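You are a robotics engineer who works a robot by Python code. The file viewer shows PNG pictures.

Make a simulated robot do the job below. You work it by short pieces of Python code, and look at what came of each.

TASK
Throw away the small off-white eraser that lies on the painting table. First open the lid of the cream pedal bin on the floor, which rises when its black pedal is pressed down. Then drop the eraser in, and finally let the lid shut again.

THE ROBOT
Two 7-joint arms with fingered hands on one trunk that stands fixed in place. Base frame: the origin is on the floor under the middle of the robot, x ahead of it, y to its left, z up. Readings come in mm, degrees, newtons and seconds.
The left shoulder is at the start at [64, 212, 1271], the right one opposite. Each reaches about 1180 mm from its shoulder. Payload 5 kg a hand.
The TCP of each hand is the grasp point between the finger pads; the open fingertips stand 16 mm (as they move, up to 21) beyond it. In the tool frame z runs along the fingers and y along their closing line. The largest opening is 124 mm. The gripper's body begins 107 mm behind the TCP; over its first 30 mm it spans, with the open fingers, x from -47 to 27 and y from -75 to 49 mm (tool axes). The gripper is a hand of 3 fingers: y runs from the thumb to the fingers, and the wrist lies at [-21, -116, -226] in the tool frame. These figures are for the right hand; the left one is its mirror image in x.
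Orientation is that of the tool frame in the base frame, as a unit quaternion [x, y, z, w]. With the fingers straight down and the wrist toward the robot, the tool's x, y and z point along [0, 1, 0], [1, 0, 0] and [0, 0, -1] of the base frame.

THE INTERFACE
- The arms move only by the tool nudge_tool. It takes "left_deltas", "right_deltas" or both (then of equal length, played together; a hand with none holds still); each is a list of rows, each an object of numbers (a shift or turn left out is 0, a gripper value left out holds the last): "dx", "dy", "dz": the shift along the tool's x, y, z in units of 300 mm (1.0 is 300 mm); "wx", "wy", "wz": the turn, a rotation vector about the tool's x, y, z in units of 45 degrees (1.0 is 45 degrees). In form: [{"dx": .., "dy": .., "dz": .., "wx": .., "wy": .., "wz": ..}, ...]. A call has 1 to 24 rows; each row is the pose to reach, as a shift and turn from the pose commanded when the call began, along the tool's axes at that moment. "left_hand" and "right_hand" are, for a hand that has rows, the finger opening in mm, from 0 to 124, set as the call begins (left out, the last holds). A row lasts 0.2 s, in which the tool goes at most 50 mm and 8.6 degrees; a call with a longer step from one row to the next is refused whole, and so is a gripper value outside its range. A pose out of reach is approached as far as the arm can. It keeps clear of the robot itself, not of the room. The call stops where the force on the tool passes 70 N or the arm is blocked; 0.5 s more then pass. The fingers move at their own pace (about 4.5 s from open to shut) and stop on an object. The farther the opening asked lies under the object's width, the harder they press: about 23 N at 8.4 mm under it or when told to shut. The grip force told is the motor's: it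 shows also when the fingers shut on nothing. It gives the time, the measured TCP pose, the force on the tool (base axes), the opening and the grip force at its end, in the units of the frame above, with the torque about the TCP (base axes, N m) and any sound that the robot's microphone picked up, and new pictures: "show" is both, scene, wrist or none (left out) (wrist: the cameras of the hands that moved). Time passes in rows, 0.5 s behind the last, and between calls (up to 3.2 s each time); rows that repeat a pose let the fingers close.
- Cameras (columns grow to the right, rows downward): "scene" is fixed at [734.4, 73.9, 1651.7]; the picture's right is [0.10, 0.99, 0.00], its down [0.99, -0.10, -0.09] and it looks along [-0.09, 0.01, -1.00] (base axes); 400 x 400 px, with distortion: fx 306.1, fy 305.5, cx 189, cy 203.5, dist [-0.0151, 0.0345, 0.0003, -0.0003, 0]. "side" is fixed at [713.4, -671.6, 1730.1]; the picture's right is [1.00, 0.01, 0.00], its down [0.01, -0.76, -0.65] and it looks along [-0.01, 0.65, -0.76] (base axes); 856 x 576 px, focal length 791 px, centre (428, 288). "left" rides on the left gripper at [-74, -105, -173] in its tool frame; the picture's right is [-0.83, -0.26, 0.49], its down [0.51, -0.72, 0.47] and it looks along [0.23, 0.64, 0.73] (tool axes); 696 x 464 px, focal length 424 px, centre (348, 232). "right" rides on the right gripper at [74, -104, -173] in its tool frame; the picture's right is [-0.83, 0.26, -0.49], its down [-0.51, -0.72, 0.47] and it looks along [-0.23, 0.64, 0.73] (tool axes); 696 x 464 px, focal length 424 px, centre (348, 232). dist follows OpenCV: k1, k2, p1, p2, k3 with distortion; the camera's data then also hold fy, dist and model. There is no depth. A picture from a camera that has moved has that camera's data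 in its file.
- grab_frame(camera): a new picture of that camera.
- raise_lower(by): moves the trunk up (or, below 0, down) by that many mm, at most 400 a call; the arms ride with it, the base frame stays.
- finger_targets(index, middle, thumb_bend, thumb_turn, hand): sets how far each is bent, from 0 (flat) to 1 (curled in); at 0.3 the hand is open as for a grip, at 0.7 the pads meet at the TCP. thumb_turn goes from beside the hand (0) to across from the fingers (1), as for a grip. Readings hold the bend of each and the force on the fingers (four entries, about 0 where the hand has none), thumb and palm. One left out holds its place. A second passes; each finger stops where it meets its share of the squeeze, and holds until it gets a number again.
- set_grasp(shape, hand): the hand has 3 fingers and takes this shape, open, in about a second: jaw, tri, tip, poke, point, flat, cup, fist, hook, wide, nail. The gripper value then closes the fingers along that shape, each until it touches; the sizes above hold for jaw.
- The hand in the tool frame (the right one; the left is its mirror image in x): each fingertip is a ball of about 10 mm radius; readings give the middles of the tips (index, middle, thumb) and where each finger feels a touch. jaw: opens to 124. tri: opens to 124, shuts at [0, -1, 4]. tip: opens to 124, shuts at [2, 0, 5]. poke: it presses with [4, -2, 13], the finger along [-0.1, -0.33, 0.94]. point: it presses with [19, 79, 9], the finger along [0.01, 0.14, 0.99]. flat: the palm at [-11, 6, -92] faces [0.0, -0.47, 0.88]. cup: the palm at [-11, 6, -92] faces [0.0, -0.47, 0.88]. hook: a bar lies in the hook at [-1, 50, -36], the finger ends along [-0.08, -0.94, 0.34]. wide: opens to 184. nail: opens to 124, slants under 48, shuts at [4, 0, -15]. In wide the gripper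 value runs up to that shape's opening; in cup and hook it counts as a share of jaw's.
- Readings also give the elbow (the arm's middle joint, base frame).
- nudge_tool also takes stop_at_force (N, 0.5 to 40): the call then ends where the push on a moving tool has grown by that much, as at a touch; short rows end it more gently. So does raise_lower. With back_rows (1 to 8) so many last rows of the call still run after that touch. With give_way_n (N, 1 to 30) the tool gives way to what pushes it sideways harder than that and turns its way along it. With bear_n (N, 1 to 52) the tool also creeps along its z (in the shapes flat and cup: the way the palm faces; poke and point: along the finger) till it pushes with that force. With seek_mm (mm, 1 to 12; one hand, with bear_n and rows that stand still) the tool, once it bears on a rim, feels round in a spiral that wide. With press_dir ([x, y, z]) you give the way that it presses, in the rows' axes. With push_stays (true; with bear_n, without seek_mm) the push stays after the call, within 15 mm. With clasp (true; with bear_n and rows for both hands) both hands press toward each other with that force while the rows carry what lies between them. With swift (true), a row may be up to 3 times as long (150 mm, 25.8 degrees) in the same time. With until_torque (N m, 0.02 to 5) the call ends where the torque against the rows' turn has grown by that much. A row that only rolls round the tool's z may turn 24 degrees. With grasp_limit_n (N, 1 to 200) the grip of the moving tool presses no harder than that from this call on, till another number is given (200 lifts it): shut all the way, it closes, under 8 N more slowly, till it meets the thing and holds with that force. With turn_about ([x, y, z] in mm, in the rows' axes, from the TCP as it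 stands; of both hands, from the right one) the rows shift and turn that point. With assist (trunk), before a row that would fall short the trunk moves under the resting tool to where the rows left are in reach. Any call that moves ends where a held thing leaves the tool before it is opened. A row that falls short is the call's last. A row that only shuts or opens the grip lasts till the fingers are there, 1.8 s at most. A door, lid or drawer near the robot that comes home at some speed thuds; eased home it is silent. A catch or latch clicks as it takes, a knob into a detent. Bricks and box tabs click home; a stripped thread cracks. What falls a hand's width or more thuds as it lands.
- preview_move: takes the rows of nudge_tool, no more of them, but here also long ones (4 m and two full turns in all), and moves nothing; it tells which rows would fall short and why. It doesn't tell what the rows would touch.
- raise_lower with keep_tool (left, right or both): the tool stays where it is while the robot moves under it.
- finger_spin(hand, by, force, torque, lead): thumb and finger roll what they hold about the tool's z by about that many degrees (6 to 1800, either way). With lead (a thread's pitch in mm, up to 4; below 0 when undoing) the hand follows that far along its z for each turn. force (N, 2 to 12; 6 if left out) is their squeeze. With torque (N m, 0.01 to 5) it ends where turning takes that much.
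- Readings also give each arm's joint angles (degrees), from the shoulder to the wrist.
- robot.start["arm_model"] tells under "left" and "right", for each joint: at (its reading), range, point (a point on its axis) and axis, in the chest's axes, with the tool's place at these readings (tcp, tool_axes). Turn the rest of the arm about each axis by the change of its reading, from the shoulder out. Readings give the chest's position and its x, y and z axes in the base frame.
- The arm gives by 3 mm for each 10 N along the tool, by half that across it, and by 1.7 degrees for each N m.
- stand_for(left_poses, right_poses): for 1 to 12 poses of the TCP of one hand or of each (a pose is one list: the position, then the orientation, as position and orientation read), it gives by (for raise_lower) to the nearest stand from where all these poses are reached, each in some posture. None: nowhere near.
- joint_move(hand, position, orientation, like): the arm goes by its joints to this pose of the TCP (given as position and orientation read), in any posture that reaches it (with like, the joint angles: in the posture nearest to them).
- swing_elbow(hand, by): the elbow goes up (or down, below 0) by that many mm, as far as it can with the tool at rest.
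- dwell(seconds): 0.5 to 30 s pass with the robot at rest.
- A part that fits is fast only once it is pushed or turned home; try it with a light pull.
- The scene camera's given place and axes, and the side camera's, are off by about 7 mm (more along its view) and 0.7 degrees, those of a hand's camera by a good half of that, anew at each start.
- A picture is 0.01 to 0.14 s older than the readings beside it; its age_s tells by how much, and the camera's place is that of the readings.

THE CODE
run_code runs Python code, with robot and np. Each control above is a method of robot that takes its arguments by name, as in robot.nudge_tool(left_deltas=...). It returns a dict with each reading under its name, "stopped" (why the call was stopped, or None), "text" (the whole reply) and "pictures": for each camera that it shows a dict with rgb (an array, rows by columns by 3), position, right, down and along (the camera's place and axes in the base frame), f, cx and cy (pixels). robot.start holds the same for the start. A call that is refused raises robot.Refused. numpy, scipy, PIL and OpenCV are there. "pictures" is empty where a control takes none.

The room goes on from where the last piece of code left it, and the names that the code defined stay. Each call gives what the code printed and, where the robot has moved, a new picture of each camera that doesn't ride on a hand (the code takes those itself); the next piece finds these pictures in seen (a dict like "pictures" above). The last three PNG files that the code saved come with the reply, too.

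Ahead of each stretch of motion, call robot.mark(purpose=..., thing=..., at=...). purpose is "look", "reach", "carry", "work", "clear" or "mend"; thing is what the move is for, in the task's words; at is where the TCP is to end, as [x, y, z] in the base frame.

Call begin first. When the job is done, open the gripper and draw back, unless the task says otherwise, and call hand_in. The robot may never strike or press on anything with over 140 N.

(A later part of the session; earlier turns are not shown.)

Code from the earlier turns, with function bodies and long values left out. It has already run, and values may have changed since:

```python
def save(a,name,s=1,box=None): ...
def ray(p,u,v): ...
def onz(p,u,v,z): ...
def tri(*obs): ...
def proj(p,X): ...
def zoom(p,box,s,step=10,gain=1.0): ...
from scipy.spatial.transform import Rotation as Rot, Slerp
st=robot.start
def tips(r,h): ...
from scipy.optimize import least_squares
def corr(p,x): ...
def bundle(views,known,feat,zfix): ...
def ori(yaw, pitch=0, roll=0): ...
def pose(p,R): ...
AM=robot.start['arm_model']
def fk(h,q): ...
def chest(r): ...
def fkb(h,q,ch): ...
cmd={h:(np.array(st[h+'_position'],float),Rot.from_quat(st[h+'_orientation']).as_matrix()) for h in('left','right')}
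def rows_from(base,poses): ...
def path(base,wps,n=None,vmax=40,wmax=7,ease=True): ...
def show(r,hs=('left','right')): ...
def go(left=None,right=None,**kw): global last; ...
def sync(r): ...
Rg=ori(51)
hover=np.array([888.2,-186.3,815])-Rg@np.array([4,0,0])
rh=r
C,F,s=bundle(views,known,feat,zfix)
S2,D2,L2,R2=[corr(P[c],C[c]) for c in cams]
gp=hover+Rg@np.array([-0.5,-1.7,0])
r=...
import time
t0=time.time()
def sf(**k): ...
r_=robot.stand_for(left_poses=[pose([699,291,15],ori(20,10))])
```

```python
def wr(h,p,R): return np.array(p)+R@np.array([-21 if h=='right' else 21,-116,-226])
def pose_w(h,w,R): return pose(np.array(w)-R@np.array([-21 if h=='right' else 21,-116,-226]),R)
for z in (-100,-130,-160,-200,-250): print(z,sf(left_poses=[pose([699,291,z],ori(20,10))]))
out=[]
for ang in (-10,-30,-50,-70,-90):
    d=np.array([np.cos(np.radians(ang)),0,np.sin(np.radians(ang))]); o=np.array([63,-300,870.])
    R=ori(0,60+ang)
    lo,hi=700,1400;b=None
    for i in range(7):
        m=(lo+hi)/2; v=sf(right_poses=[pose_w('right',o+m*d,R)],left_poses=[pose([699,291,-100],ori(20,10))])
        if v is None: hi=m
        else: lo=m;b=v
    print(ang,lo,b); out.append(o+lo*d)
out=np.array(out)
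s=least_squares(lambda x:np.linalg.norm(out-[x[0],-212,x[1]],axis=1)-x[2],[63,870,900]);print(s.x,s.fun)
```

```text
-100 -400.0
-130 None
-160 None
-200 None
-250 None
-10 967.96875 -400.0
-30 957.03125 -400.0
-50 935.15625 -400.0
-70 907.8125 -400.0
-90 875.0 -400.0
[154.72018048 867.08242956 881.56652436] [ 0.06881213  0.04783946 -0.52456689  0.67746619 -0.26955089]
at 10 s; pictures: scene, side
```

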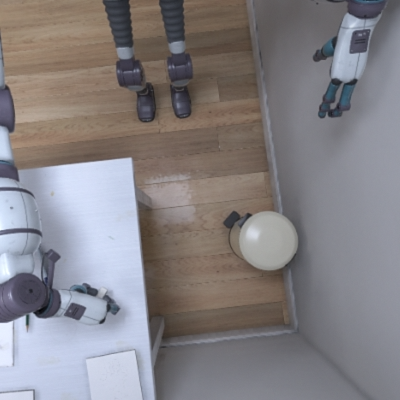

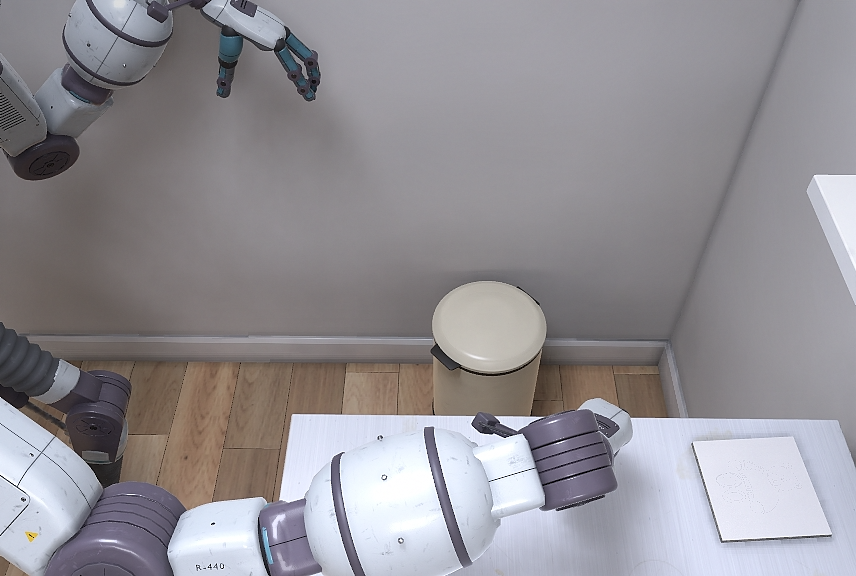

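```python
def rotm(a,th):
    K=np.array([[0,-a[2],a[1]],[a[2],0,-a[0]],[-a[1],a[0],0]]); return np.eye(3)+np.sin(th)*K+(1-np.cos(th))*K@K
AX={h:np.array(AM[h]['axis'])/np.linalg.norm(AM[h]['axis'],axis=1)[:,None] for h in AM}
PT={h:np.array(AM[h]['point']) for h in AM}
def fkj(h,q,ch):
    m=AM[h]; R=ch[1].copy(); t=ch[0].copy(); pts=[];ax=[]
    for i in range(7):
        p=PT[h][i];a=AX[h][i]; pts.append(R@p+t); ax.append(R@a)
        Ri=rotm(a,np.radians(q[i]-m['at'][i])); t=R@(p-Ri@p)+t; R=R@Ri
    T=R@np.array(m['tcp'])+t; pts=np.array(pts);ax=np.array(ax)
    J=np.vstack([np.cross(ax,T-pts).T/1000,ax.T])
    return pts,T,R@np.array(m['tool_axes']).T,J
RG=np.array(AM['right']['range'])
def ik(h,q,p,R,ch,it=30):
    q=np.array(q,float)
    for k in range(it):
        pts,T,Rt,J=fkj(h,q,ch)
        e=np.r_[(p-T)/1000,Rot.from_matrix(R@Rt.T).as_rotvec()]
        if np.linalg.norm(e)<3e-4: break
        free=np.ones(7)
        for _ in range(3):
            Jf=J*free; dq=np.degrees(Jf.T@np.linalg.solve(Jf@Jf.T+1e-4*np.eye(6),e))
            bad=((q<=RG[:,0]+1e-6)&(dq<0))|((q>=RG[:,1]-1e-6)&(dq>0))
            if not bad.any(): break
            free[bad]=0
        dq*=min(1,10/np.abs(dq).max())
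        q=np.clip(q+dq,RG[:,0],RG[:,1])
    return q,pts,np.linalg.norm(e)
def chest_at(by):
    sh=np.array([63+92*(-by/400),0.5,1271+by]); th=np.radians(24.3+30*(-by/400))
    R=rotm([0,1,0],th); return sh-R@[20,0,0],R
q=np.array(st['right_joint angles']); b0=(np.array(st['right_position']),Rot.from_quat(st['right_orientation']).as_matrix())
for p,R in path(b0,[(hover+[-35,28,60],ori(44)),(hover,Rg)]):
    q,pts,e=ik('right',q,p,R,chest(st))
print(q.round(1),pts[3].round(),rh['right_joint angles'],rh['right_elbow'])
def spheres(h,pts,p,R):
    sg=1 if h=='right' else -1
    s=[(pts[1]+(pts[3]-pts[1])*f,68) for f in (0,.2,.4,.6,.8)]+[(pts[3],75)]
    s+=[(pts[3]+(pts[4]-pts[3])*f,55) for f in (.5,1)]+[(pts[4]+(pts[5]-pts[4])*f,rr) for f,rr in ((.25,75),(.42,82),(.6,75),(.8,50),(1,55))]
    s+=[(p+R@np.array([sg*x,y,z]),rr) for x,y,z,rr in ((-20,-80,-180,42),(-12,-35,-130,45),(-8,10,-100,45),(0,25,-55,35),(0,-45,-70,30),(0,0,-10,22),(74,-104,-173,22))]
    return np.array([a for a,b in s]),np.array([b for a,b in s])
def boxd(c,lo,hi): return np.linalg.norm(np.maximum(0,np.maximum(np.array(lo)-c,c-np.array(hi))),axis=1)
def tabled(sp):
    c,rr=sp
    return min((boxd(c,[503,-1500,720],[1270,-82,758])-rr).min(),(boxd(c,[525,-1500,630],[1250,-100,730])-rr).min(),(boxd(c,[520,-170,0],[590,-100,730])-rr).min())
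def walld(sp): return (550-sp[0][:,1]-sp[1]).min()
def armd(a,b): return (np.linalg.norm(a[0][:,None]-b[0][None],axis=2)-a[1][:,None]-b[1][None]).min()
def family(h,q,p,R,ch,step=12):
    q0,pts,e=ik(h,q,p,R,ch,200); res=[]
    if e>2e-3: return res
    for sg in (1,-1):
        q=q0.copy(); prev=None; part=[]
        for k in range(20):
            pts,T,Rt,J=fkj(h,q,ch); n=np.linalg.svd(J)[2][-1]
            if prev is None: n*=sg*np.sign(n[2])
            elif n@prev<0: n=-n
            prev=n; q2=q+step*n
            if (q2<RG[:,0]).any() or (q2>RG[:,1]).any(): break
            q,pts,e=ik(h,q2,p,R,ch); part.append((q,pts))
        res=part[::-1]+[(q0,fkj(h,q0,ch)[0])] if sg==1 else res+part
    return res
qr=np.array(last['right_joint angles']); ql=np.array(last['left_joint angles'])
for by in (-300,-400):
  for p,yaw,pit in (([800,384,410],42,15),([800,384,410],20,20),([800,384,410],42,40),([800,384,410],65,20)):
    print(by,p,yaw,pit); p=np.array(p,float)
    for q,pts in family('right',qr,p,ori(yaw,pit),chest_at(by),20): print('   ',q.round(),pts[3].round(),round(tabled(spheres('right',pts,p,ori(yaw,pit)))))
print(onz(S2,151,199,0),onz(S2,152,209,0))
```

```text
[ 68.6  20.4 -23.4  66.4  54.5 -74.2 -39.6] [ 404. -364.  969.] [69.0, 21.9, -26.0, 67.1, 56.4, -73.0, -38.3] [406.2, -376.1, 973.3]
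-300 [800, 384, 410] 42 15
    [ 74. -18. -39.  65.   3. -45.   0.] [359. -42. 584.] 96
    [ 80. -12. -51.  65.   8. -44.  13.] [401. -83. 595.] 43
    [ 86.  -8. -63.  65.  11. -42.  26.] [ 444. -115.  620.] -3
    [ 94.  -5. -76.  65.  15. -40.  39.] [ 485. -136.  655.] -40
    [102.  -4. -88.  65.  17. -38.  51.] [ 521. -144.  699.] -75
    [ 109.   -4. -100.   65.   19.  -35.   65.] [ 550. -140.  747.] -75
    [ 117.   -6. -112.   65.   20.  -33.   79.] [ 570. -124.  796.] -40
    [ 123.  -10. -124.   65.   19.  -30.   93.] [580. -99. 842.] 3
    [ 129.  -14. -134.   65.   18.  -27.  108.] [581. -68. 883.] 49
    [ 133.  -19. -144.   65.   14.  -25.  123.] [574. -33. 916.] 90
-300 [800, 384, 410] 20 20
    [ 67. -23. -38.  65. -32. -44.  34.] [311.  -4. 577.] 155
    [ 74. -17. -50.  65. -26. -49.  45.] [356. -46. 580.] 98
    [ 81. -12. -62.  65. -20. -52.  56.] [404. -79. 599.] 43
    [ 89.  -9. -75.  65. -13. -55.  67.] [ 451. -101.  630.] -6
    [ 97.  -8. -87.  65.  -5. -56.  77.] [ 494. -111.  673.] -49
    [ 105.   -8. -100.   65.    2.  -56.   88.] [ 529. -107.  722.] -75
    [ 113.  -11. -112.   65.    9.  -55.   99.] [553. -91. 775.] -58
    [ 121.  -15. -124.   65.   16.  -53.  110.] [565. -62. 828.] -2
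    [ 128.  -20. -136.   65.   23.  -50.  121.] [563. -24. 876.] 57
-300 [800, 384, 410] 42 40
    [ 61. -21. -26.  67.  29. -16. -42.] [268. -24. 551.] 133
    [ 63. -17. -32.  67.  20. -14. -26.] [285. -49. 546.] 115
    [ 65. -15. -37.  67.  10. -13. -10.] [301. -70. 545.] 101
    [ 67. -12. -42.  67.  -1. -13.   6.] [317. -89. 546.] 88
    [ 69. -10. -47.  67. -11. -13.  22.] [ 334. -106.  549.] 70
    [ 72.  -7. -53.  67. -21. -14.  38.] [ 354. -123.  555.] 50
    [ 76.  -5. -59.  67. -30. -16.  54.] [ 378. -141.  566.] 28
    [ 81.  -2. -67.  67. -36. -19.  69.] [ 408. -158.  583.] 4
    [ 87.  -0. -77.  67. -40. -24.  84.] [ 444. -172.  609.] -17
    [ 94.   0. -89.  67. -41. -29.  97.] [ 482. -179.  645.] -51
    [ 101.   -0. -101.   67.  -39.  -34.  110.] [ 518. -174.  688.] -70
    [ 109.   -3. -114.   67.  -36.  -40.  121.] [ 547. -156.  737.] -75
    [ 116.   -7. -126.   67.  -32.  -44.  132.] [ 566. -126.  785.] -48
    [ 123.  -12. -139.   67.  -26.  -49.  143.] [573. -85. 831.] -6
-300 [800, 384, 410] 65 20
    [ 74. -20. -26.  60.  34. -48. -47.] [366. -31. 594.] 88
    [ 79. -14. -39.  60.  41. -43. -38.] [399. -75. 597.] 39
    [ 84.  -8. -52.  60.  48. -37. -29.] [ 436. -113.  613.] -8
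    [ 91.  -4. -65.  60.  54. -30. -19.] [ 473. -142.  641.] -46
    [ 98.  -2. -79.  60.  58. -24.  -9.] [ 508. -158.  678.] -63
    [105.  -2. -92.  60.  61. -17.   2.] [ 537. -163.  719.] -75
    [ 111.   -2. -102.   60.   59.  -11.   15.] [ 558. -157.  757.] -75
    [ 115.   -3. -110.   60.   51.   -8.   30.] [ 569. -149.  783.] -55
    [ 117.   -4. -114.   60.   41.   -6.   45.] [ 574. -143.  798.] -51
    [ 119.   -5. -117.   60.   28.   -5.   60.] [ 577. -138.  808.] -42
    [ 120.   -6. -119.   60.   15.   -4.   75.] [ 579. -134.  816.] -35
    [ 121.   -6. -121.   60.    2.   -4.   90.] [ 581. -130.  822.] -29
    [ 122.   -7. -123.   60.  -11.   -4.  105.] [ 582. -126.  829.] -23
    [ 123.   -7. -125.   60.  -24.   -5.  120.] [ 583. -121.  835.] -16
    [ 124.   -8. -127.   60.  -36.   -6.  136.] [ 584. -115.  844.] -7
    [ 125.   -9. -131.   60.  -48.   -7.  151.] [ 586. -106.  856.] 5
    [ 128.  -12. -137.   60.  -57.  -10.  167.] [586. -89. 874.] 27
-400 [800, 384, 410] 42 15
    [ 82. -17. -41.  78.   3. -58.   4.] [386. -49. 483.] 68
    [ 89. -10. -52.  78.   8. -57.  16.] [437. -98. 500.] 8
    [ 97.  -5. -63.  78.  13. -55.  29.] [ 488. -136.  534.] -43
    [106.  -2. -75.  78.  18. -52.  41.] [ 533. -161.  581.] -75
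    [115.  -0. -87.  78.  21. -49.  53.] [ 572. -172.  637.] -75
    [124.  -1. -99.  78.  24. -45.  65.] [ 601. -168.  699.] -75
    [ 133.   -3. -110.   78.   26.  -41.   78.] [ 618. -152.  762.] -71
    [ 140.   -7. -121.   78.   26.  -37.   92.] [ 624. -123.  821.] -22
    [ 147.  -12. -131.   78.   25.  -33.  106.] [618. -87. 872.] 33
    [ 153.  -17. -140.   78.   22.  -29.  121.] [603. -46. 913.] 78
-400 [800, 384, 410] 20 20
    [ 74. -23. -41.  79. -28. -57.  28.] [328.  -3. 475.] 140
    [ 82. -16. -51.  79. -22. -61.  39.] [383. -52. 480.] 70
    [ 90. -11. -62.  79. -15. -65.  50.] [440. -91. 504.] 6
    [ 99.  -7. -73.  79.  -7. -66.  62.] [ 493. -119.  544.] -48
    [108.  -5. -84.  79.  -0. -67.  73.] [ 540. -133.  596.] -75
    [118.  -5. -96.  79.   7. -67.  84.] [ 577. -133.  656.] -75
    [ 127.   -7. -107.   79.   14.  -65.   95.] [ 602. -119.  722.] -75
    [ 136.  -11. -118.   79.   21.  -61.  106.] [612. -92. 788.] -45
    [ 144.  -16. -129.   79.   28.  -57.  117.] [607. -53. 849.] 21
    [ 152.  -23. -139.   79.   33.  -52.  128.] [587.  -4. 901.] 74
-400 [800, 384, 410] 42 40
    [ 67. -19. -33.  83.   8. -27. -16.] [283. -40. 441.] 122
    [ 71. -13. -40.  83.   1. -27.  -0.] [315. -80. 438.] 96
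    [ 76.  -8. -47.  83.  -5. -27.  16.] [ 350. -116.  443.] 59
    [ 81.  -4. -55.  83. -11. -28.  32.] [ 389. -149.  457.] 23
    [ 87.  -0. -64.  83. -17. -30.  47.] [ 430. -177.  479.] -9
    [ 95.   3. -73.  83. -21. -33.  62.] [ 473. -198.  512.] -42
    [102.   4. -83.  83. -23. -36.  77.] [ 515. -211.  554.] -55
    [111.   4. -94.  83. -24. -40.  90.] [ 554. -212.  605.] -55
    [ 120.    3. -106.   83.  -24.  -44.  103.] [ 587. -200.  663.] -75
    [ 128.   -1. -117.   83.  -22.  -48.  116.] [ 610. -174.  723.] -75
    [ 136.   -6. -128.   83.  -20.  -51.  129.] [ 620. -135.  783.] -53
    [ 143.  -13. -139.   83.  -16.  -55.  141.] [616. -85. 837.] -1
-400 [800, 384, 410] 65 20
    [ 80. -20. -28.  75.  28. -59. -37.] [378. -30. 487.] 82
    [ 86. -13. -40.  75.  34. -54. -26.] [420. -85. 491.] 21
    [ 92.  -6. -51.  75.  40. -48. -16.] [ 464. -133.  513.] -34
    [100.  -1. -63.  75.  45. -41.  -6.] [ 508. -169.  549.] -63
    [108.   2. -76.  75.  48. -34.   5.] [ 547. -192.  595.] -55
    [116.   3. -88.  75.  49. -28.  16.] [ 579. -201.  648.] -75
    [124.   3. -98.  75.  47. -22.  30.] [ 602. -198.  699.] -75
    [ 130.    1. -107.   75.   42.  -17.   44.] [ 616. -188.  741.] -75
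    [ 134.   -0. -114.   75.   33.  -14.   59.] [ 623. -176.  774.] -59
    [ 138.   -2. -119.   75.   23.  -12.   75.] [ 627. -164.  798.] -50
    [ 140.   -3. -123.   75.   11.  -11.   91.] [ 628. -152.  817.] -33
    [ 142.   -5. -126.   75.   -1.  -11.  106.] [ 628. -141.  833.] -18
    [ 144.   -7. -130.   75.  -12.  -11.  122.] [ 627. -128.  850.] -4
    [ 147.   -9. -134.   75.  -24.  -12.  138.] [ 625. -113.  866.] 13
    [ 149.  -11. -139.   75.  -34.  -14.  153.] [620. -93. 885.] 35
    [ 153.  -15. -145.   75.  -42.  -17.  169.] [610. -65. 907.] 64
[ 549.21752199 -120.68292909    0.        ] [ 604.38231069 -120.6030879     0.        ]
at 10 s; pictures: none, as the robot has not moved
```

```python
binc=np.array([816.8,397.,0]); u=np.array([np.cos(np.radians(42)),np.sin(np.radians(42)),0]); v=np.array([-u[1],u[0],0])
pedc=(F['pA']+F['pB']+F['pC']+F['pD'])/4; print(pedc,(pedc-binc)@u,(pedc-binc)@v)
def bind(sp):
    c,rr=sp; rad=np.maximum(np.linalg.norm(c[:,:2]-binc[:2],axis=1)-127,0); dz=np.maximum(c[:,2]-360,0)
    return (np.hypot(rad,dz)-rr).min()
def sim(stages,ql,qr,cl,cr,by=0,verbose=True):
    for name,lw,rw,by2 in stages:
        n=16
        lp=path(cl,lw,n=n) if lw else [(cl[0]+[0,0,(by2-by)*(i+1)/n],cl[1]) for i in range(n)]
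        rp=path(cr,rw,n=n) if rw else [(cr[0]+[0,0,(by2-by)*(i+1)/n],cr[1]) for i in range(n)]
        M=[]
        for i in range(n):
            ch=chest_at(by+(by2-by)*(i+1)/n)
            ql,pl,el=ik('left',ql,*lp[i],ch); qr,pr,er=ik('right',qr,*rp[i],ch)
            sl=spheres('left',pl,*lp[i]); sr=spheres('right',pr,*rp[i])
            M.append([tabled(sr),walld(sl),walld(sr),armd(sl,sr),bind(sl),bind(sr),-el*1000,-er*1000])
        cl,cr,by=lp[-1],rp[-1],by2
        print(' ',name,'table,wallL,wallR,arms,binL,binR,eL,eR',np.min(M,0).round(),'elbL',pl[3].round(),'elbR',pr[3].round(),ql.round(),qr.round())
np.set_printoptions(suppress=True,linewidth=200)
pp=binc-160*u
for by,ly,ry,rp_,wait in ((-320,20,42,25,[720,270,600]),(-320,10,42,25,[720,270,600]),(-320,25,50,15,[740,270,600]),(-300,20,45,20,[740,290,620]),(-320,20,42,35,[720,270,600])):
    print(by,ly,ry,rp_,wait)
    Rl=ori(ly,25);Rw=ori(ry,rp_)
    sim([('A',[(pp+[0,0,110-by]-40*u,Rl)],[(np.array(wait)+[0,0,-by],Rw)],0),('B',None,None,by),('C',[(pp+[0,0,25],Rl)],None,by),('D',None,[(binc-20*u+[0,0,410],Rw)],by)],ql,qr,cmd['left'],cmd['right'])
```

```text
[706.82306615 295.59526132  38.12831906] -149.5818035923236 -1.7694743922161538
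-320 20 42 25 [720, 270, 600]
  A table,wallL,wallR,arms,binL,binR,eL,eR [ 38.  27. 245. 169.  88. 532.  -0.  -0.] elbL [110.  93. 809.] elbR [ 307. -151.  863.] [ 26. -16.  27.  69. -14.  -2.  -3.] [ 52.  -5. -39. 100.  12. -61.   4.]
  B table,wallL,wallR,arms,binL,binR,eL,eR [ 15. 246. 245. 146.  39. 230.  -0.  -0.] elbL [110.  91. 488.] elbR [ 309. -126.  512.] [ 41. -16.  23.  77. -12.  -2.  -1.] [ 66.  -8. -38. 109.   6. -66.   0.]
  C table,wallL,wallR,arms,binL,binR,eL,eR [ 45. 219. 245. 140.  -1. 230.  -0.  -0.] elbL [192. 140. 480.] elbR [ 309. -126.  512.] [ 51. -11.  28.  54. -12.  10.  -1.] [ 66.  -8. -38. 109.   6. -66.   0.]
  D table,wallL,wallR,arms,binL,binR,eL,eR [ 46. 219. 132. 106.  -1.  37.  -0.  -0.] elbL [192. 140. 480.] elbR [338. -62. 542.] [ 51. -11.  28.  54. -12.  10.  -1.] [ 71. -15. -39.  71.   3. -36.   0.]
-320 10 42 25 [720, 270, 600]
  A table,wallL,wallR,arms,binL,binR,eL,eR [ 38.  27. 245. 247.  88. 532.  -0.  -0.] elbL [ 83. 176. 793.] elbR [ 307. -151.  863.] [ 22.  -5.  13.  70.   8.  -5. -14.] [ 52.  -5. -39. 100.  12. -61.   4.]
  B table,wallL,wallR,arms,binL,binR,eL,eR [ 15. 240. 245. 223.  38. 230.  -0.  -0.] elbL [ 84. 176. 476.] elbR [ 309. -126.  512.] [ 38.  -5.  12.  78.   9.  -4. -13.] [ 66.  -8. -38. 109.   6. -66.   0.]
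  C table,wallL,wallR,arms,binL,binR,eL,eR [ 45. 212. 245. 225.  -2. 230.  -0.  -0.] elbL [167. 227. 472.] elbR [ 309. -126.  512.] [48.  1.  7. 54. 12.  9. -9.] [ 66.  -8. -38. 109.   6. -66.   0.]
  D table,wallL,wallR,arms,binL,binR,eL,eR [ 46. 212. 132. 179.  -2.  37.  -0.  -0.] elbL [167. 227. 472.] elbR [338. -62. 542.] [48.  1.  7. 54. 12.  9. -9.] [ 71. -15. -39.  71.   3. -36.   0.]
-320 25 50 15 [740, 270, 600]
  A table,wallL,wallR,arms,binL,binR,eL,eR [ 38.  28. 237. 182.  88. 532.  -0.  -0.] elbL [133.  53. 824.] elbR [ 373. -160.  909.] [ 30. -22.  36.  68. -26.   0.   3.] [ 62.  -3. -40.  92.  26. -69.  -1.]
  B table,wallL,wallR,arms,binL,binR,eL,eR [-24. 249. 237. 174.  39. 229.  -0.  -0.] elbL [132.  50. 500.] elbR [ 388. -142.  548.] [ 44. -22.  31.  77. -24.  -1.   5.] [ 77.  -6. -39. 102.  19. -75.  -2.]
  C table,wallL,wallR,arms,binL,binR,eL,eR [  5. 222. 237. 152.  -1. 229.  -0.  -0.] elbL [217. 101. 491.] elbR [ 388. -142.  548.] [ 55. -16.  40.  53. -24.  12.   2.] [ 77.  -6. -39. 102.  19. -75.  -2.]
  D table,wallL,wallR,arms,binL,binR,eL,eR [  7. 222. 124. 105.  -1.  38.  -0.  -0.] elbL [217. 101. 491.] elbR [391. -68. 570.] [ 55. -16.  40.  53. -24.  12.   2.] [ 79. -14. -43.  66.  16. -46.  -7.]
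-300 20 45 20 [740, 290, 620]
  A table,wallL,wallR,arms,binL,binR,eL,eR [ 38.  27. 222. 191.  75. 528.  -0.  -0.] elbL [121.  99. 808.] elbR [ 349. -141.  892.] [ 28. -16.  28.  65. -13.   1.  -4.] [ 58.  -6. -40.  93.  17. -64.   3.]
  B table,wallL,wallR,arms,binL,binR,eL,eR [ 11. 246. 222. 175.  39. 248.  -0.  -0.] elbL [120.  95. 506.] elbR [ 357. -121.  557.] [ 41. -16.  25.  73. -11.   0.  -2.] [ 72.  -8. -39. 103.  11. -70.   1.]
  C table,wallL,wallR,arms,binL,binR,eL,eR [ 39. 219. 222. 164.  -1. 248.  -0.  -0.] elbL [211. 151. 502.] elbR [ 357. -121.  557.] [ 53.  -9.  30.  47. -11.  14.  -3.] [ 72.  -8. -39. 103.  11. -70.   1.]
  D table,wallL,wallR,arms,binL,binR,eL,eR [ 41. 219. 128. 126.  -1.  37.  -0.  -0.] elbL [211. 151. 502.] elbR [363. -66. 576.] [ 53.  -9.  30.  47. -11.  14.  -3.] [ 74. -15. -42.  66.   9. -38.  -2.]
-320 20 42 35 [720, 270, 600]
  A table,wallL,wallR,arms,binL,binR,eL,eR [ 38.  27. 252. 130.  88. 532.  -0.  -0.] elbL [110.  93. 809.] elbR [ 259. -142.  838.] [ 26. -16.  27.  69. -14.  -2.  -3.] [ 45.  -6. -35. 101.  12. -49.  -3.]
  B table,wallL,wallR,arms,binL,binR,eL,eR [ 29. 246. 252. 104.  39. 229.  -0.  -0.] elbL [110.  91. 488.] elbR [ 255. -117.  496.] [ 41. -16.  23.  77. -12.  -2.  -1.] [ 59.  -9. -35. 111.   7. -53.  -7.]
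  C table,wallL,wallR,arms,binL,binR,eL,eR [ 58. 219. 252. 104.  -1. 229.  -0.  -0.] elbL [192. 140. 480.] elbR [ 255. -117.  496.] [ 51. -11.  28.  54. -12.  10.  -1.] [ 59.  -9. -35. 111.   7. -53.  -7.]
  D table,wallL,wallR,arms,binL,binR,eL,eR [ 59. 219. 139.  84.  -1.  36.  -0.  -0.] elbL [192. 140. 480.] elbR [304. -60. 528.] [ 51. -11.  28.  54. -12.  10.  -1.] [ 66. -16. -36.  71.   6. -23.  -9.]
at 10 s; pictures: none, as the robot has not moved
```

```python
robot.mark(purpose='reach',thing='black pedal',at=[float(pp[0]),float(pp[1]),52.])
r=robot.set_grasp(shape='poke',hand='left'); last=r; show(r)
pd_=corr(robot.grab_frame(camera='side')['pictures']['side'],C['side']); ps_=corr(robot.grab_frame(camera='scene')['pictures']['scene'],C['scene']); pl_=corr(robot.grab_frame(camera='left')['pictures']['left'],C['left'])
save(zoom(pd_,(180,0,330,120),7),'a.png'); save(zoom(ps_,(300,10,390,120),9),'b.png'); save(pl_['rgb'],'c.png',1.5)
```

```text
t 12.0 stopped None chest [45.2, 0.5, 1278.7] [0.9109, 0.0, -0.4125] [-463.0, 101.0]
left {'position': [417.7, 431.6, 938.1], 'orientation': [0.707, 0.708, 0.0, 0.0], 'contact_force': [-0.7, -0.2, 0.0], 'torque': [-0.02, 0.0, -0.04], 'gripper_width': 0.1, 'grasp_force': 0.0, 'shape': 'poke', 'bend': [0.67, 0.92, 1.0, 0.95], 'finger forces': [0.0, 0.1, 0.0, 0.0, 0.1, 0.0], 'fingertips': [[-2.4, 8.4, 6.4], [12.9, -3.7, -53.7], [-13.2, -0.6, -46.4]], 'joint angles': [11.8, 23.2, 38.2, 143.8, 43.5, -102.7, -1.1], 'elbow': [-4.3, 419.8, 844.1]}
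right {'position': [889.2, -190.9, 803.8], 'orientation': [0.335, 0.942, 0.0, 0.0], 'contact_force': [0.6, 0.5, 0.3], 'torque': [0.03, 0.02, -0.02], 'gripper_width': 13.3, 'grasp_force': 5.8, 'shape': 'nail', 'bend': [0.74, 1.0, 0.5, 1.0], 'finger forces': [4.9, 0.0, 0.0, 0.1, 4.8, 0.0], 'fingertips': [[6.5, 14.3, -14.7], [-13.1, -2.5, -71.8], [4.1, -21.0, -15.7]], 'touch': [[4.4, 7.4, -13.9], None, [4.3, -12.0, -13.4]], 'joint angles': [68.6, 21.6, -25.8, 66.1, 56.3, -72.3, -39.2], 'elbow': [402.9, -372.7, 970.8]}
at 12 s; pictures: scene, side, a.png, b.png, c.png
```

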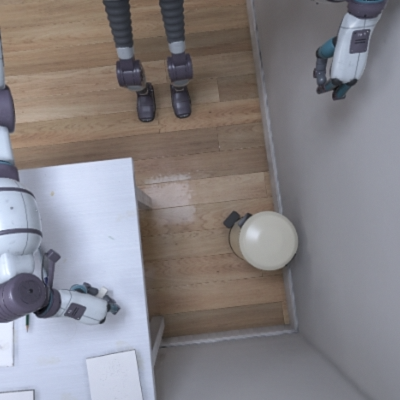

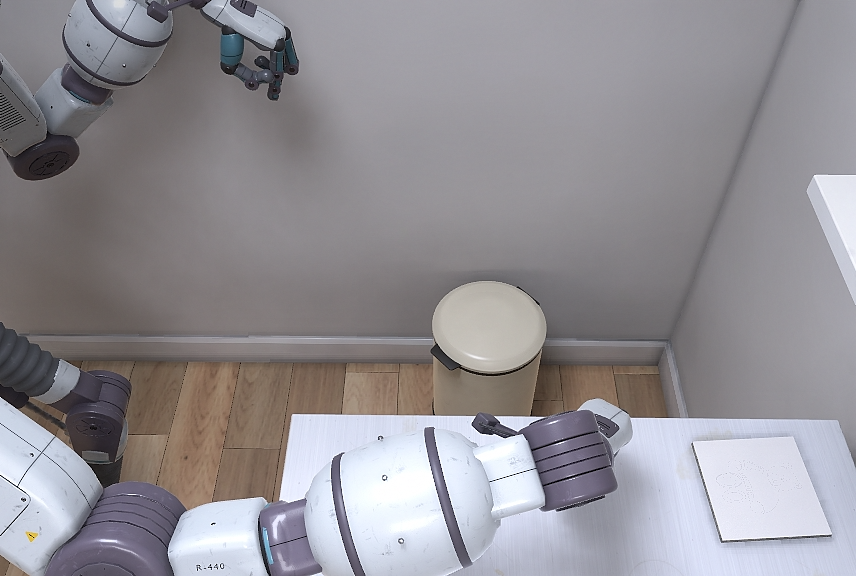

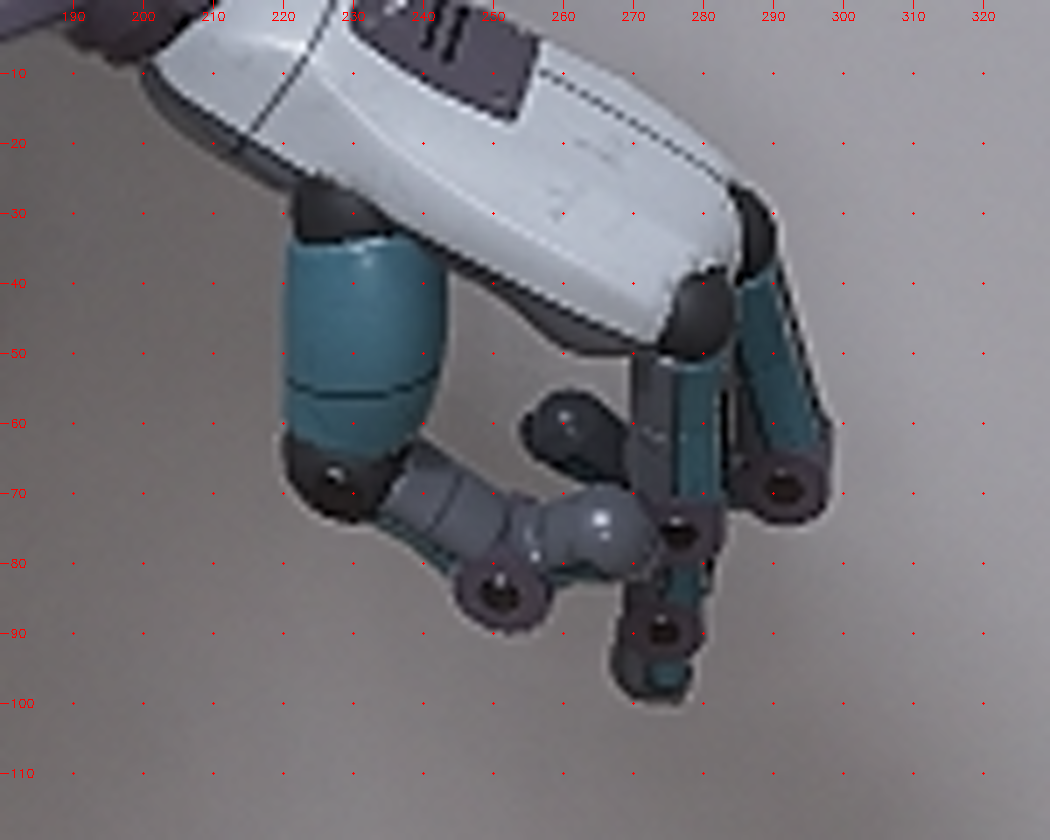

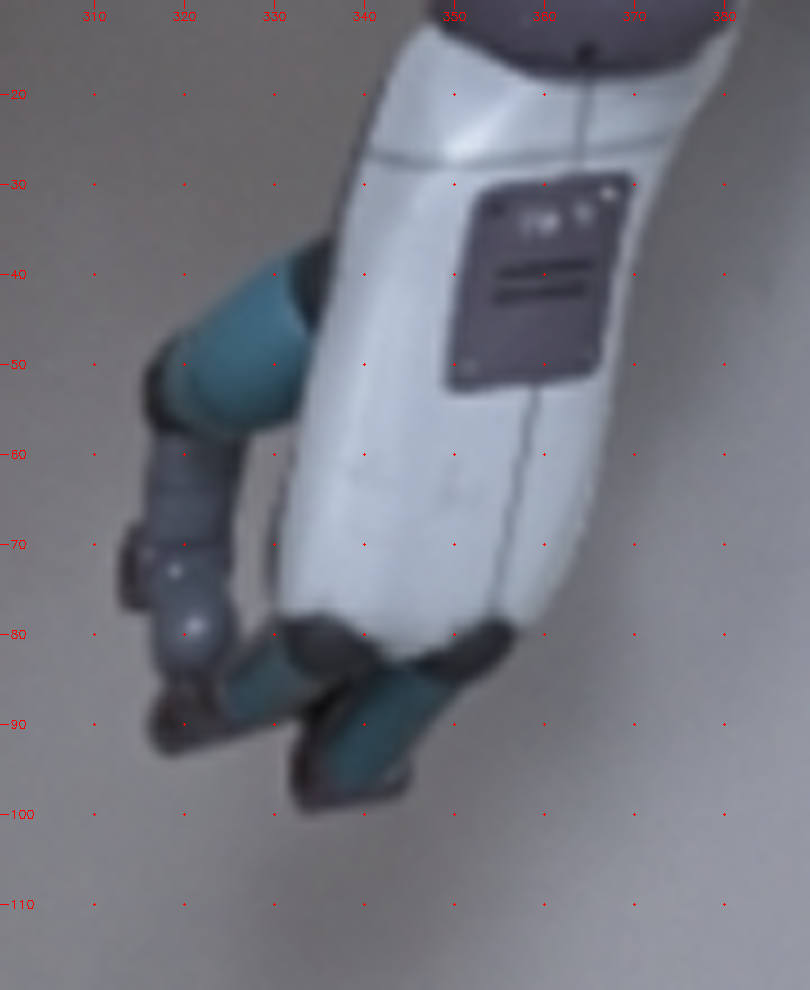

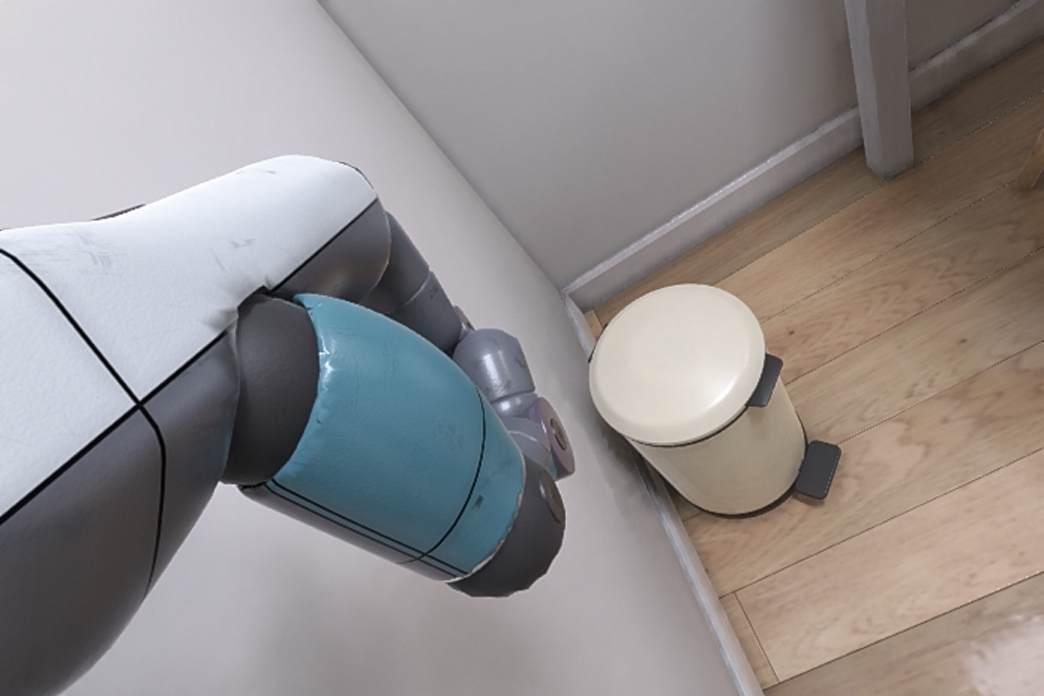

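```python
POKE=[(-2.4,8.4,6.4,10),(16,41,-33,13),(-13,-26,-30,13),(-8,-60,-52,16),(-18,24,-85,16),(20,26,-85,17),(8,-5,-115,38),(12,-40,-145,38),(20,-80,-180,42),(-74,-104,-173,22)]
_sp=spheres if '_sp' not in globals() else _sp
def spheres(h,pts,p,R):
    c,rr=_sp(h,pts,p,R)
    if h=='left':
        c=np.vstack([c[:13]]+[p+R@np.array(k[:3]) for k in POKE]); rr=np.r_[rr[:13],[k[3] for k in POKE]]
    return c,rr
def bind(sp):
    c,rr=sp; rad=np.maximum(np.linalg.norm(c[:,:2]-binc[:2],axis=1)-122,0); dz=np.maximum(c[:,2]-360,0)
    cl=np.c_[(c-binc)@u,(c-binc)@v,c[:,2]]
    return min((np.hypot(rad,dz)-rr).min(),(boxd(cl,[-146,-35,345],[-100,35,358])-rr).min())
tipL=np.array(POKE[0][:3])
def oriL(yaw,tilt): return rotm(v,np.radians(-tilt))@ori(yaw)
qr=np.array(last['right_joint angles']); ql=np.array(last['left_joint angles'])
for by,ly,lt,ry,rp_,wait in ((-310,0,25,30,25,[730,350,600]),(-310,10,25,30,25,[730,350,600]),(-310,0,25,20,20,[730,360,600]),(-310,0,25,35,25,[730,360,600]),(-310,-10,27,35,25,[730,360,600])):
    print(by,ly,lt,ry,rp_,wait)
    Rl=oriL(ly,lt);Rw=ori(ry,rp_); pt=binc-162*u-Rl@tipL
    sim([('A',[(pt+[0,0,110-by]-45*u,Rl)],[(np.array([850,-60,870]),ori(46,5)),(np.array(wait)+[0,0,-by],Rw)],0),('B',None,None,by),('C',[(pt+[0,0,25],Rl)],None,by),('D',None,[(binc-20*u+[0,0,410],Rw)],by)],ql,qr,cmd['left'],cmd['right'])
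```

```text
-310 0 25 30 25 [730, 350, 600]
  A table,wallL,wallR,arms,binL,binR,eL,eR [ 42.  27. 165. 178.  77. 537.  -0.  -0.] elbL [ 83. 145. 796.] elbR [310. -79. 882.] [ 22.  -9.  15.  72. -16. -10. -11.] [ 54. -13. -45.  90.  -8. -61.  22.]
  B table,wallL,wallR,arms,binL,binR,eL,eR [ 98. 270. 165. 142.  32. 227.  -0.  -0.] elbL [ 84. 145. 489.] elbR [308. -57. 541.] [ 37.  -9.  13.  80. -15. -10. -10.] [ 67. -16. -44.  99. -15. -64.  17.]
  C table,wallL,wallR,arms,binL,binR,eL,eR [129. 243. 165. 123.  11. 227.  -0.  -0.] elbL [172. 173. 484.] elbR [308. -57. 541.] [ 48.  -6.  18.  57. -16.   2. -11.] [ 67. -16. -44.  99. -15. -64.  17.]
  D table,wallL,wallR,arms,binL,binR,eL,eR [122. 243. 132. 123.  11.  37.  -0.  -0.] elbL [172. 173. 484.] elbR [325. -47. 553.] [ 48.  -6.  18.  57. -16.   2. -11.] [ 69. -17. -42.  69. -20. -37.  25.]
-310 10 25 30 25 [730, 350, 600]
  A table,wallL,wallR,arms,binL,binR,eL,eR [ 42.  27. 165. 124.  77. 537.  -0.  -0.] elbL [103.  85. 810.] elbR [310. -79. 882.] [ 25. -17.  26.  71. -29.  -5.  -3.] [ 54. -13. -45.  90.  -8. -61.  22.]
  B table,wallL,wallR,arms,binL,binR,eL,eR [ 98. 268. 165. 103.  31. 227.  -0.  -0.] elbL [102.  85. 500.] elbR [308. -57. 541.] [ 39. -17.  22.  79. -27.  -6.  -1.] [ 67. -16. -44.  99. -15. -64.  17.]
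  C table,wallL,wallR,arms,binL,binR,eL,eR [129. 238. 165.  62.  10. 227.  -0.  -0.] elbL [196. 118. 495.] elbR [308. -57. 541.] [ 51. -14.  33.  55. -29.   8.  -4.] [ 67. -16. -44.  99. -15. -64.  17.]
  D table,wallL,wallR,arms,binL,binR,eL,eR [122. 238. 132.  62.  10.  37.  -0.  -0.] elbL [196. 118. 495.] elbR [325. -47. 553.] [ 51. -14.  33.  55. -29.   8.  -4.] [ 69. -17. -42.  69. -20. -37.  25.]
-310 0 25 20 20 [730, 360, 600]
  A table,wallL,wallR,arms,binL,binR,eL,eR [ 42.  27. 152. 175.  77. 537.  -0.  -0.] elbL [ 83. 145. 796.] elbR [326. -53. 903.] [ 22.  -9.  15.  72. -16. -10. -11.] [ 57. -16. -48.  86. -16. -70.  33.]
  B table,wallL,wallR,arms,binL,binR,eL,eR [104. 270. 152. 138.  32. 227.  -0.  -0.] elbL [ 84. 145. 489.] elbR [327. -33. 560.] [ 37.  -9.  13.  80. -15. -10. -10.] [ 70. -19. -48.  95. -23. -73.  29.]
  C table,wallL,wallR,arms,binL,binR,eL,eR [129. 243. 152. 119.  11. 227.  -0.  -0.] elbL [172. 173. 484.] elbR [327. -33. 560.] [ 48.  -6.  18.  57. -16.   2. -11.] [ 70. -19. -48.  95. -23. -73.  29.]
  D table,wallL,wallR,arms,binL,binR,eL,eR [114. 243. 129. 119.  11.  37.  -0.  -0.] elbL [172. 173. 484.] elbR [343. -34. 567.] [ 48.  -6.  18.  57. -16.   2. -11.] [ 72. -19. -46.  66. -28. -48.  41.]
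-310 0 25 35 25 [730, 360, 600]
  A table,wallL,wallR,arms,binL,binR,eL,eR [ 42.  27. 155. 184.  77. 537.  -0.  -0.] elbL [ 83. 145. 796.] elbR [318. -82. 886.] [ 22.  -9.  15.  72. -16. -10. -11.] [ 55. -13. -44.  89.  -3. -59.  17.]
  B table,wallL,wallR,arms,binL,binR,eL,eR [ 90. 270. 155. 148.  32. 227.  -0.  -0.] elbL [ 84. 145. 489.] elbR [316. -60. 544.] [ 37.  -9.  13.  80. -15. -10. -10.] [ 68. -15. -44.  98.  -9. -62.  12.]
  C table,wallL,wallR,arms,binL,binR,eL,eR [122. 243. 155. 131.  11. 227.  -0.  -0.] elbL [172. 173. 484.] elbR [316. -60. 544.] [ 48.  -6.  18.  57. -16.   2. -11.] [ 68. -15. -44.  98.  -9. -62.  12.]
  D table,wallL,wallR,arms,binL,binR,eL,eR [109. 243. 132. 131.  11.  37.  -0.  -0.] elbL [172. 173. 484.] elbR [333. -57. 552.] [ 48.  -6.  18.  57. -16.   2. -11.] [ 70. -16. -42.  69. -11. -36.  16.]
-310 -10 27 35 25 [730, 360, 600]
  A table,wallL,wallR,arms,binL,binR,eL,eR [ 42.  26. 155. 203.  77. 537.  -0.  -0.] elbL [ 74. 193. 792.] elbR [318. -82. 886.] [ 21.  -3.   7.  72.  -7. -12. -20.] [ 55. -13. -44.  89.  -3. -59.  17.]
  B table,wallL,wallR,arms,binL,binR,eL,eR [ 90. 249. 155. 176.  35. 227.  -0.  -0.] elbL [ 75. 193. 485.] elbR [316. -60. 544.] [ 36.  -3.   7.  80.  -6. -12. -20.] [ 68. -15. -44.  98.  -9. -62.  12.]
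  C table,wallL,wallR,arms,binL,binR,eL,eR [122. 220. 155. 176.  15. 227.  -0.  -0.] elbL [162. 220. 482.] elbR [316. -60. 544.] [ 47.   0.   7.  57.  -6.   1. -19.] [ 68. -15. -44.  98.  -9. -62.  12.]
  D table,wallL,wallR,arms,binL,binR,eL,eR [109. 220. 132. 153.  15.  37.  -0.  -0.] elbL [162. 220. 482.] elbR [333. -57. 552.] [ 47.   0.   7.  57.  -6.   1. -19.] [ 70. -16. -42.  69. -11. -36.  16.]
at 12 s; pictures: none, as the robot has not moved
```

```python
Rl=oriL(-10,26);Rw=ori(35,25); pt=binc-162*u-Rl@tipL
lw=[(pt+[0,0,420]-45*u,Rl)]; rw=[(np.array([850,-60,870.]),ori(46,5)),(np.array([730,360,910.]),Rw)]
lp=path(cmd['left'],lw,n=17); rp=path(cmd['right'],rw,n=17)
pv=robot.preview_move(left_deltas=rows_from(cmd['left'],lp),right_deltas=rows_from(cmd['right'],rp)); print(pv['text'])
if pv['text'].startswith('every row'):
    robot.mark(purpose='carry',thing='small off-white eraser',at=[730.,360.,910.])
    r=go(left=lp,right=rp,show='wrist'); show(r)
    save(r['pictures']['left']['rgb'],'a.png',1.5); save(r['pictures']['right']['rgb'],'b.png',1.5)
```

```text
every row is in reach
left fingertips at the last pose, as now bent (base frame): [[662.0, 258.0, 420.0], [633.0, 258.0, 477.0], [637.0, 235.0, 461.0]]
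right fingertips at the last pose, as now bent (base frame): [[732.0, 369.0, 928.0], [710.0, 330.0, 972.0], [706.0, 348.0, 915.0]]
t 15.9 stopped None chest [45.1, 0.6, 1278.7] [0.911, 0.0, -0.4124] [-463.0, 101.0]
left {'position': [654.5, 261.9, 423.8], 'orientation': [0.747, 0.626, 0.223, -0.008], 'contact_force': [-0.3, 0.1, 0.6], 'torque': [0.0, 0.01, -0.02], 'gripper_width': 0.1, 'grasp_force': 0.0, 'shape': 'poke', 'bend': [0.71, 0.93, 1.0, 1.0], 'finger forces': [0.1, 0.1, 0.0, 0.0, 0.1, 0.0], 'fingertips': [[-4.2, 0.9, 3.4], [13.0, -5.2, -57.3], [-9.0, -4.1, -50.0]], 'joint angles': [21.3, 4.7, -3.1, 72.7, -23.3, -15.3, 7.8], 'elbow': [74.5, 247.9, 791.0]}
right {'position': [727.5, 360.0, 908.1], 'orientation': [0.45, 0.866, 0.191, 0.102], 'contact_force': [0.2, -1.0, -0.2], 'torque': [-0.01, 0.01, -0.01], 'gripper_width': 13.3, 'grasp_force': 5.5, 'shape': 'nail', 'bend': [0.74, 1.0, 0.5, 1.0], 'finger forces': [4.9, 0.1, 0.0, 0.1, 4.9, 0.1], 'fingertips': [[6.5, 14.3, -14.7], [-13.1, -2.5, -71.8], [4.1, -21.0, -15.7]], 'touch': [[5.1, 7.7, -13.9], None, [3.6, -11.8, -14.5]], 'joint angles': [69.5, -1.6, -63.1, 89.3, 4.0, -58.7, 40.2], 'elbow': [414.8, -167.7, 947.9]}
at 16 s; pictures: scene, side, a.png, b.png
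```

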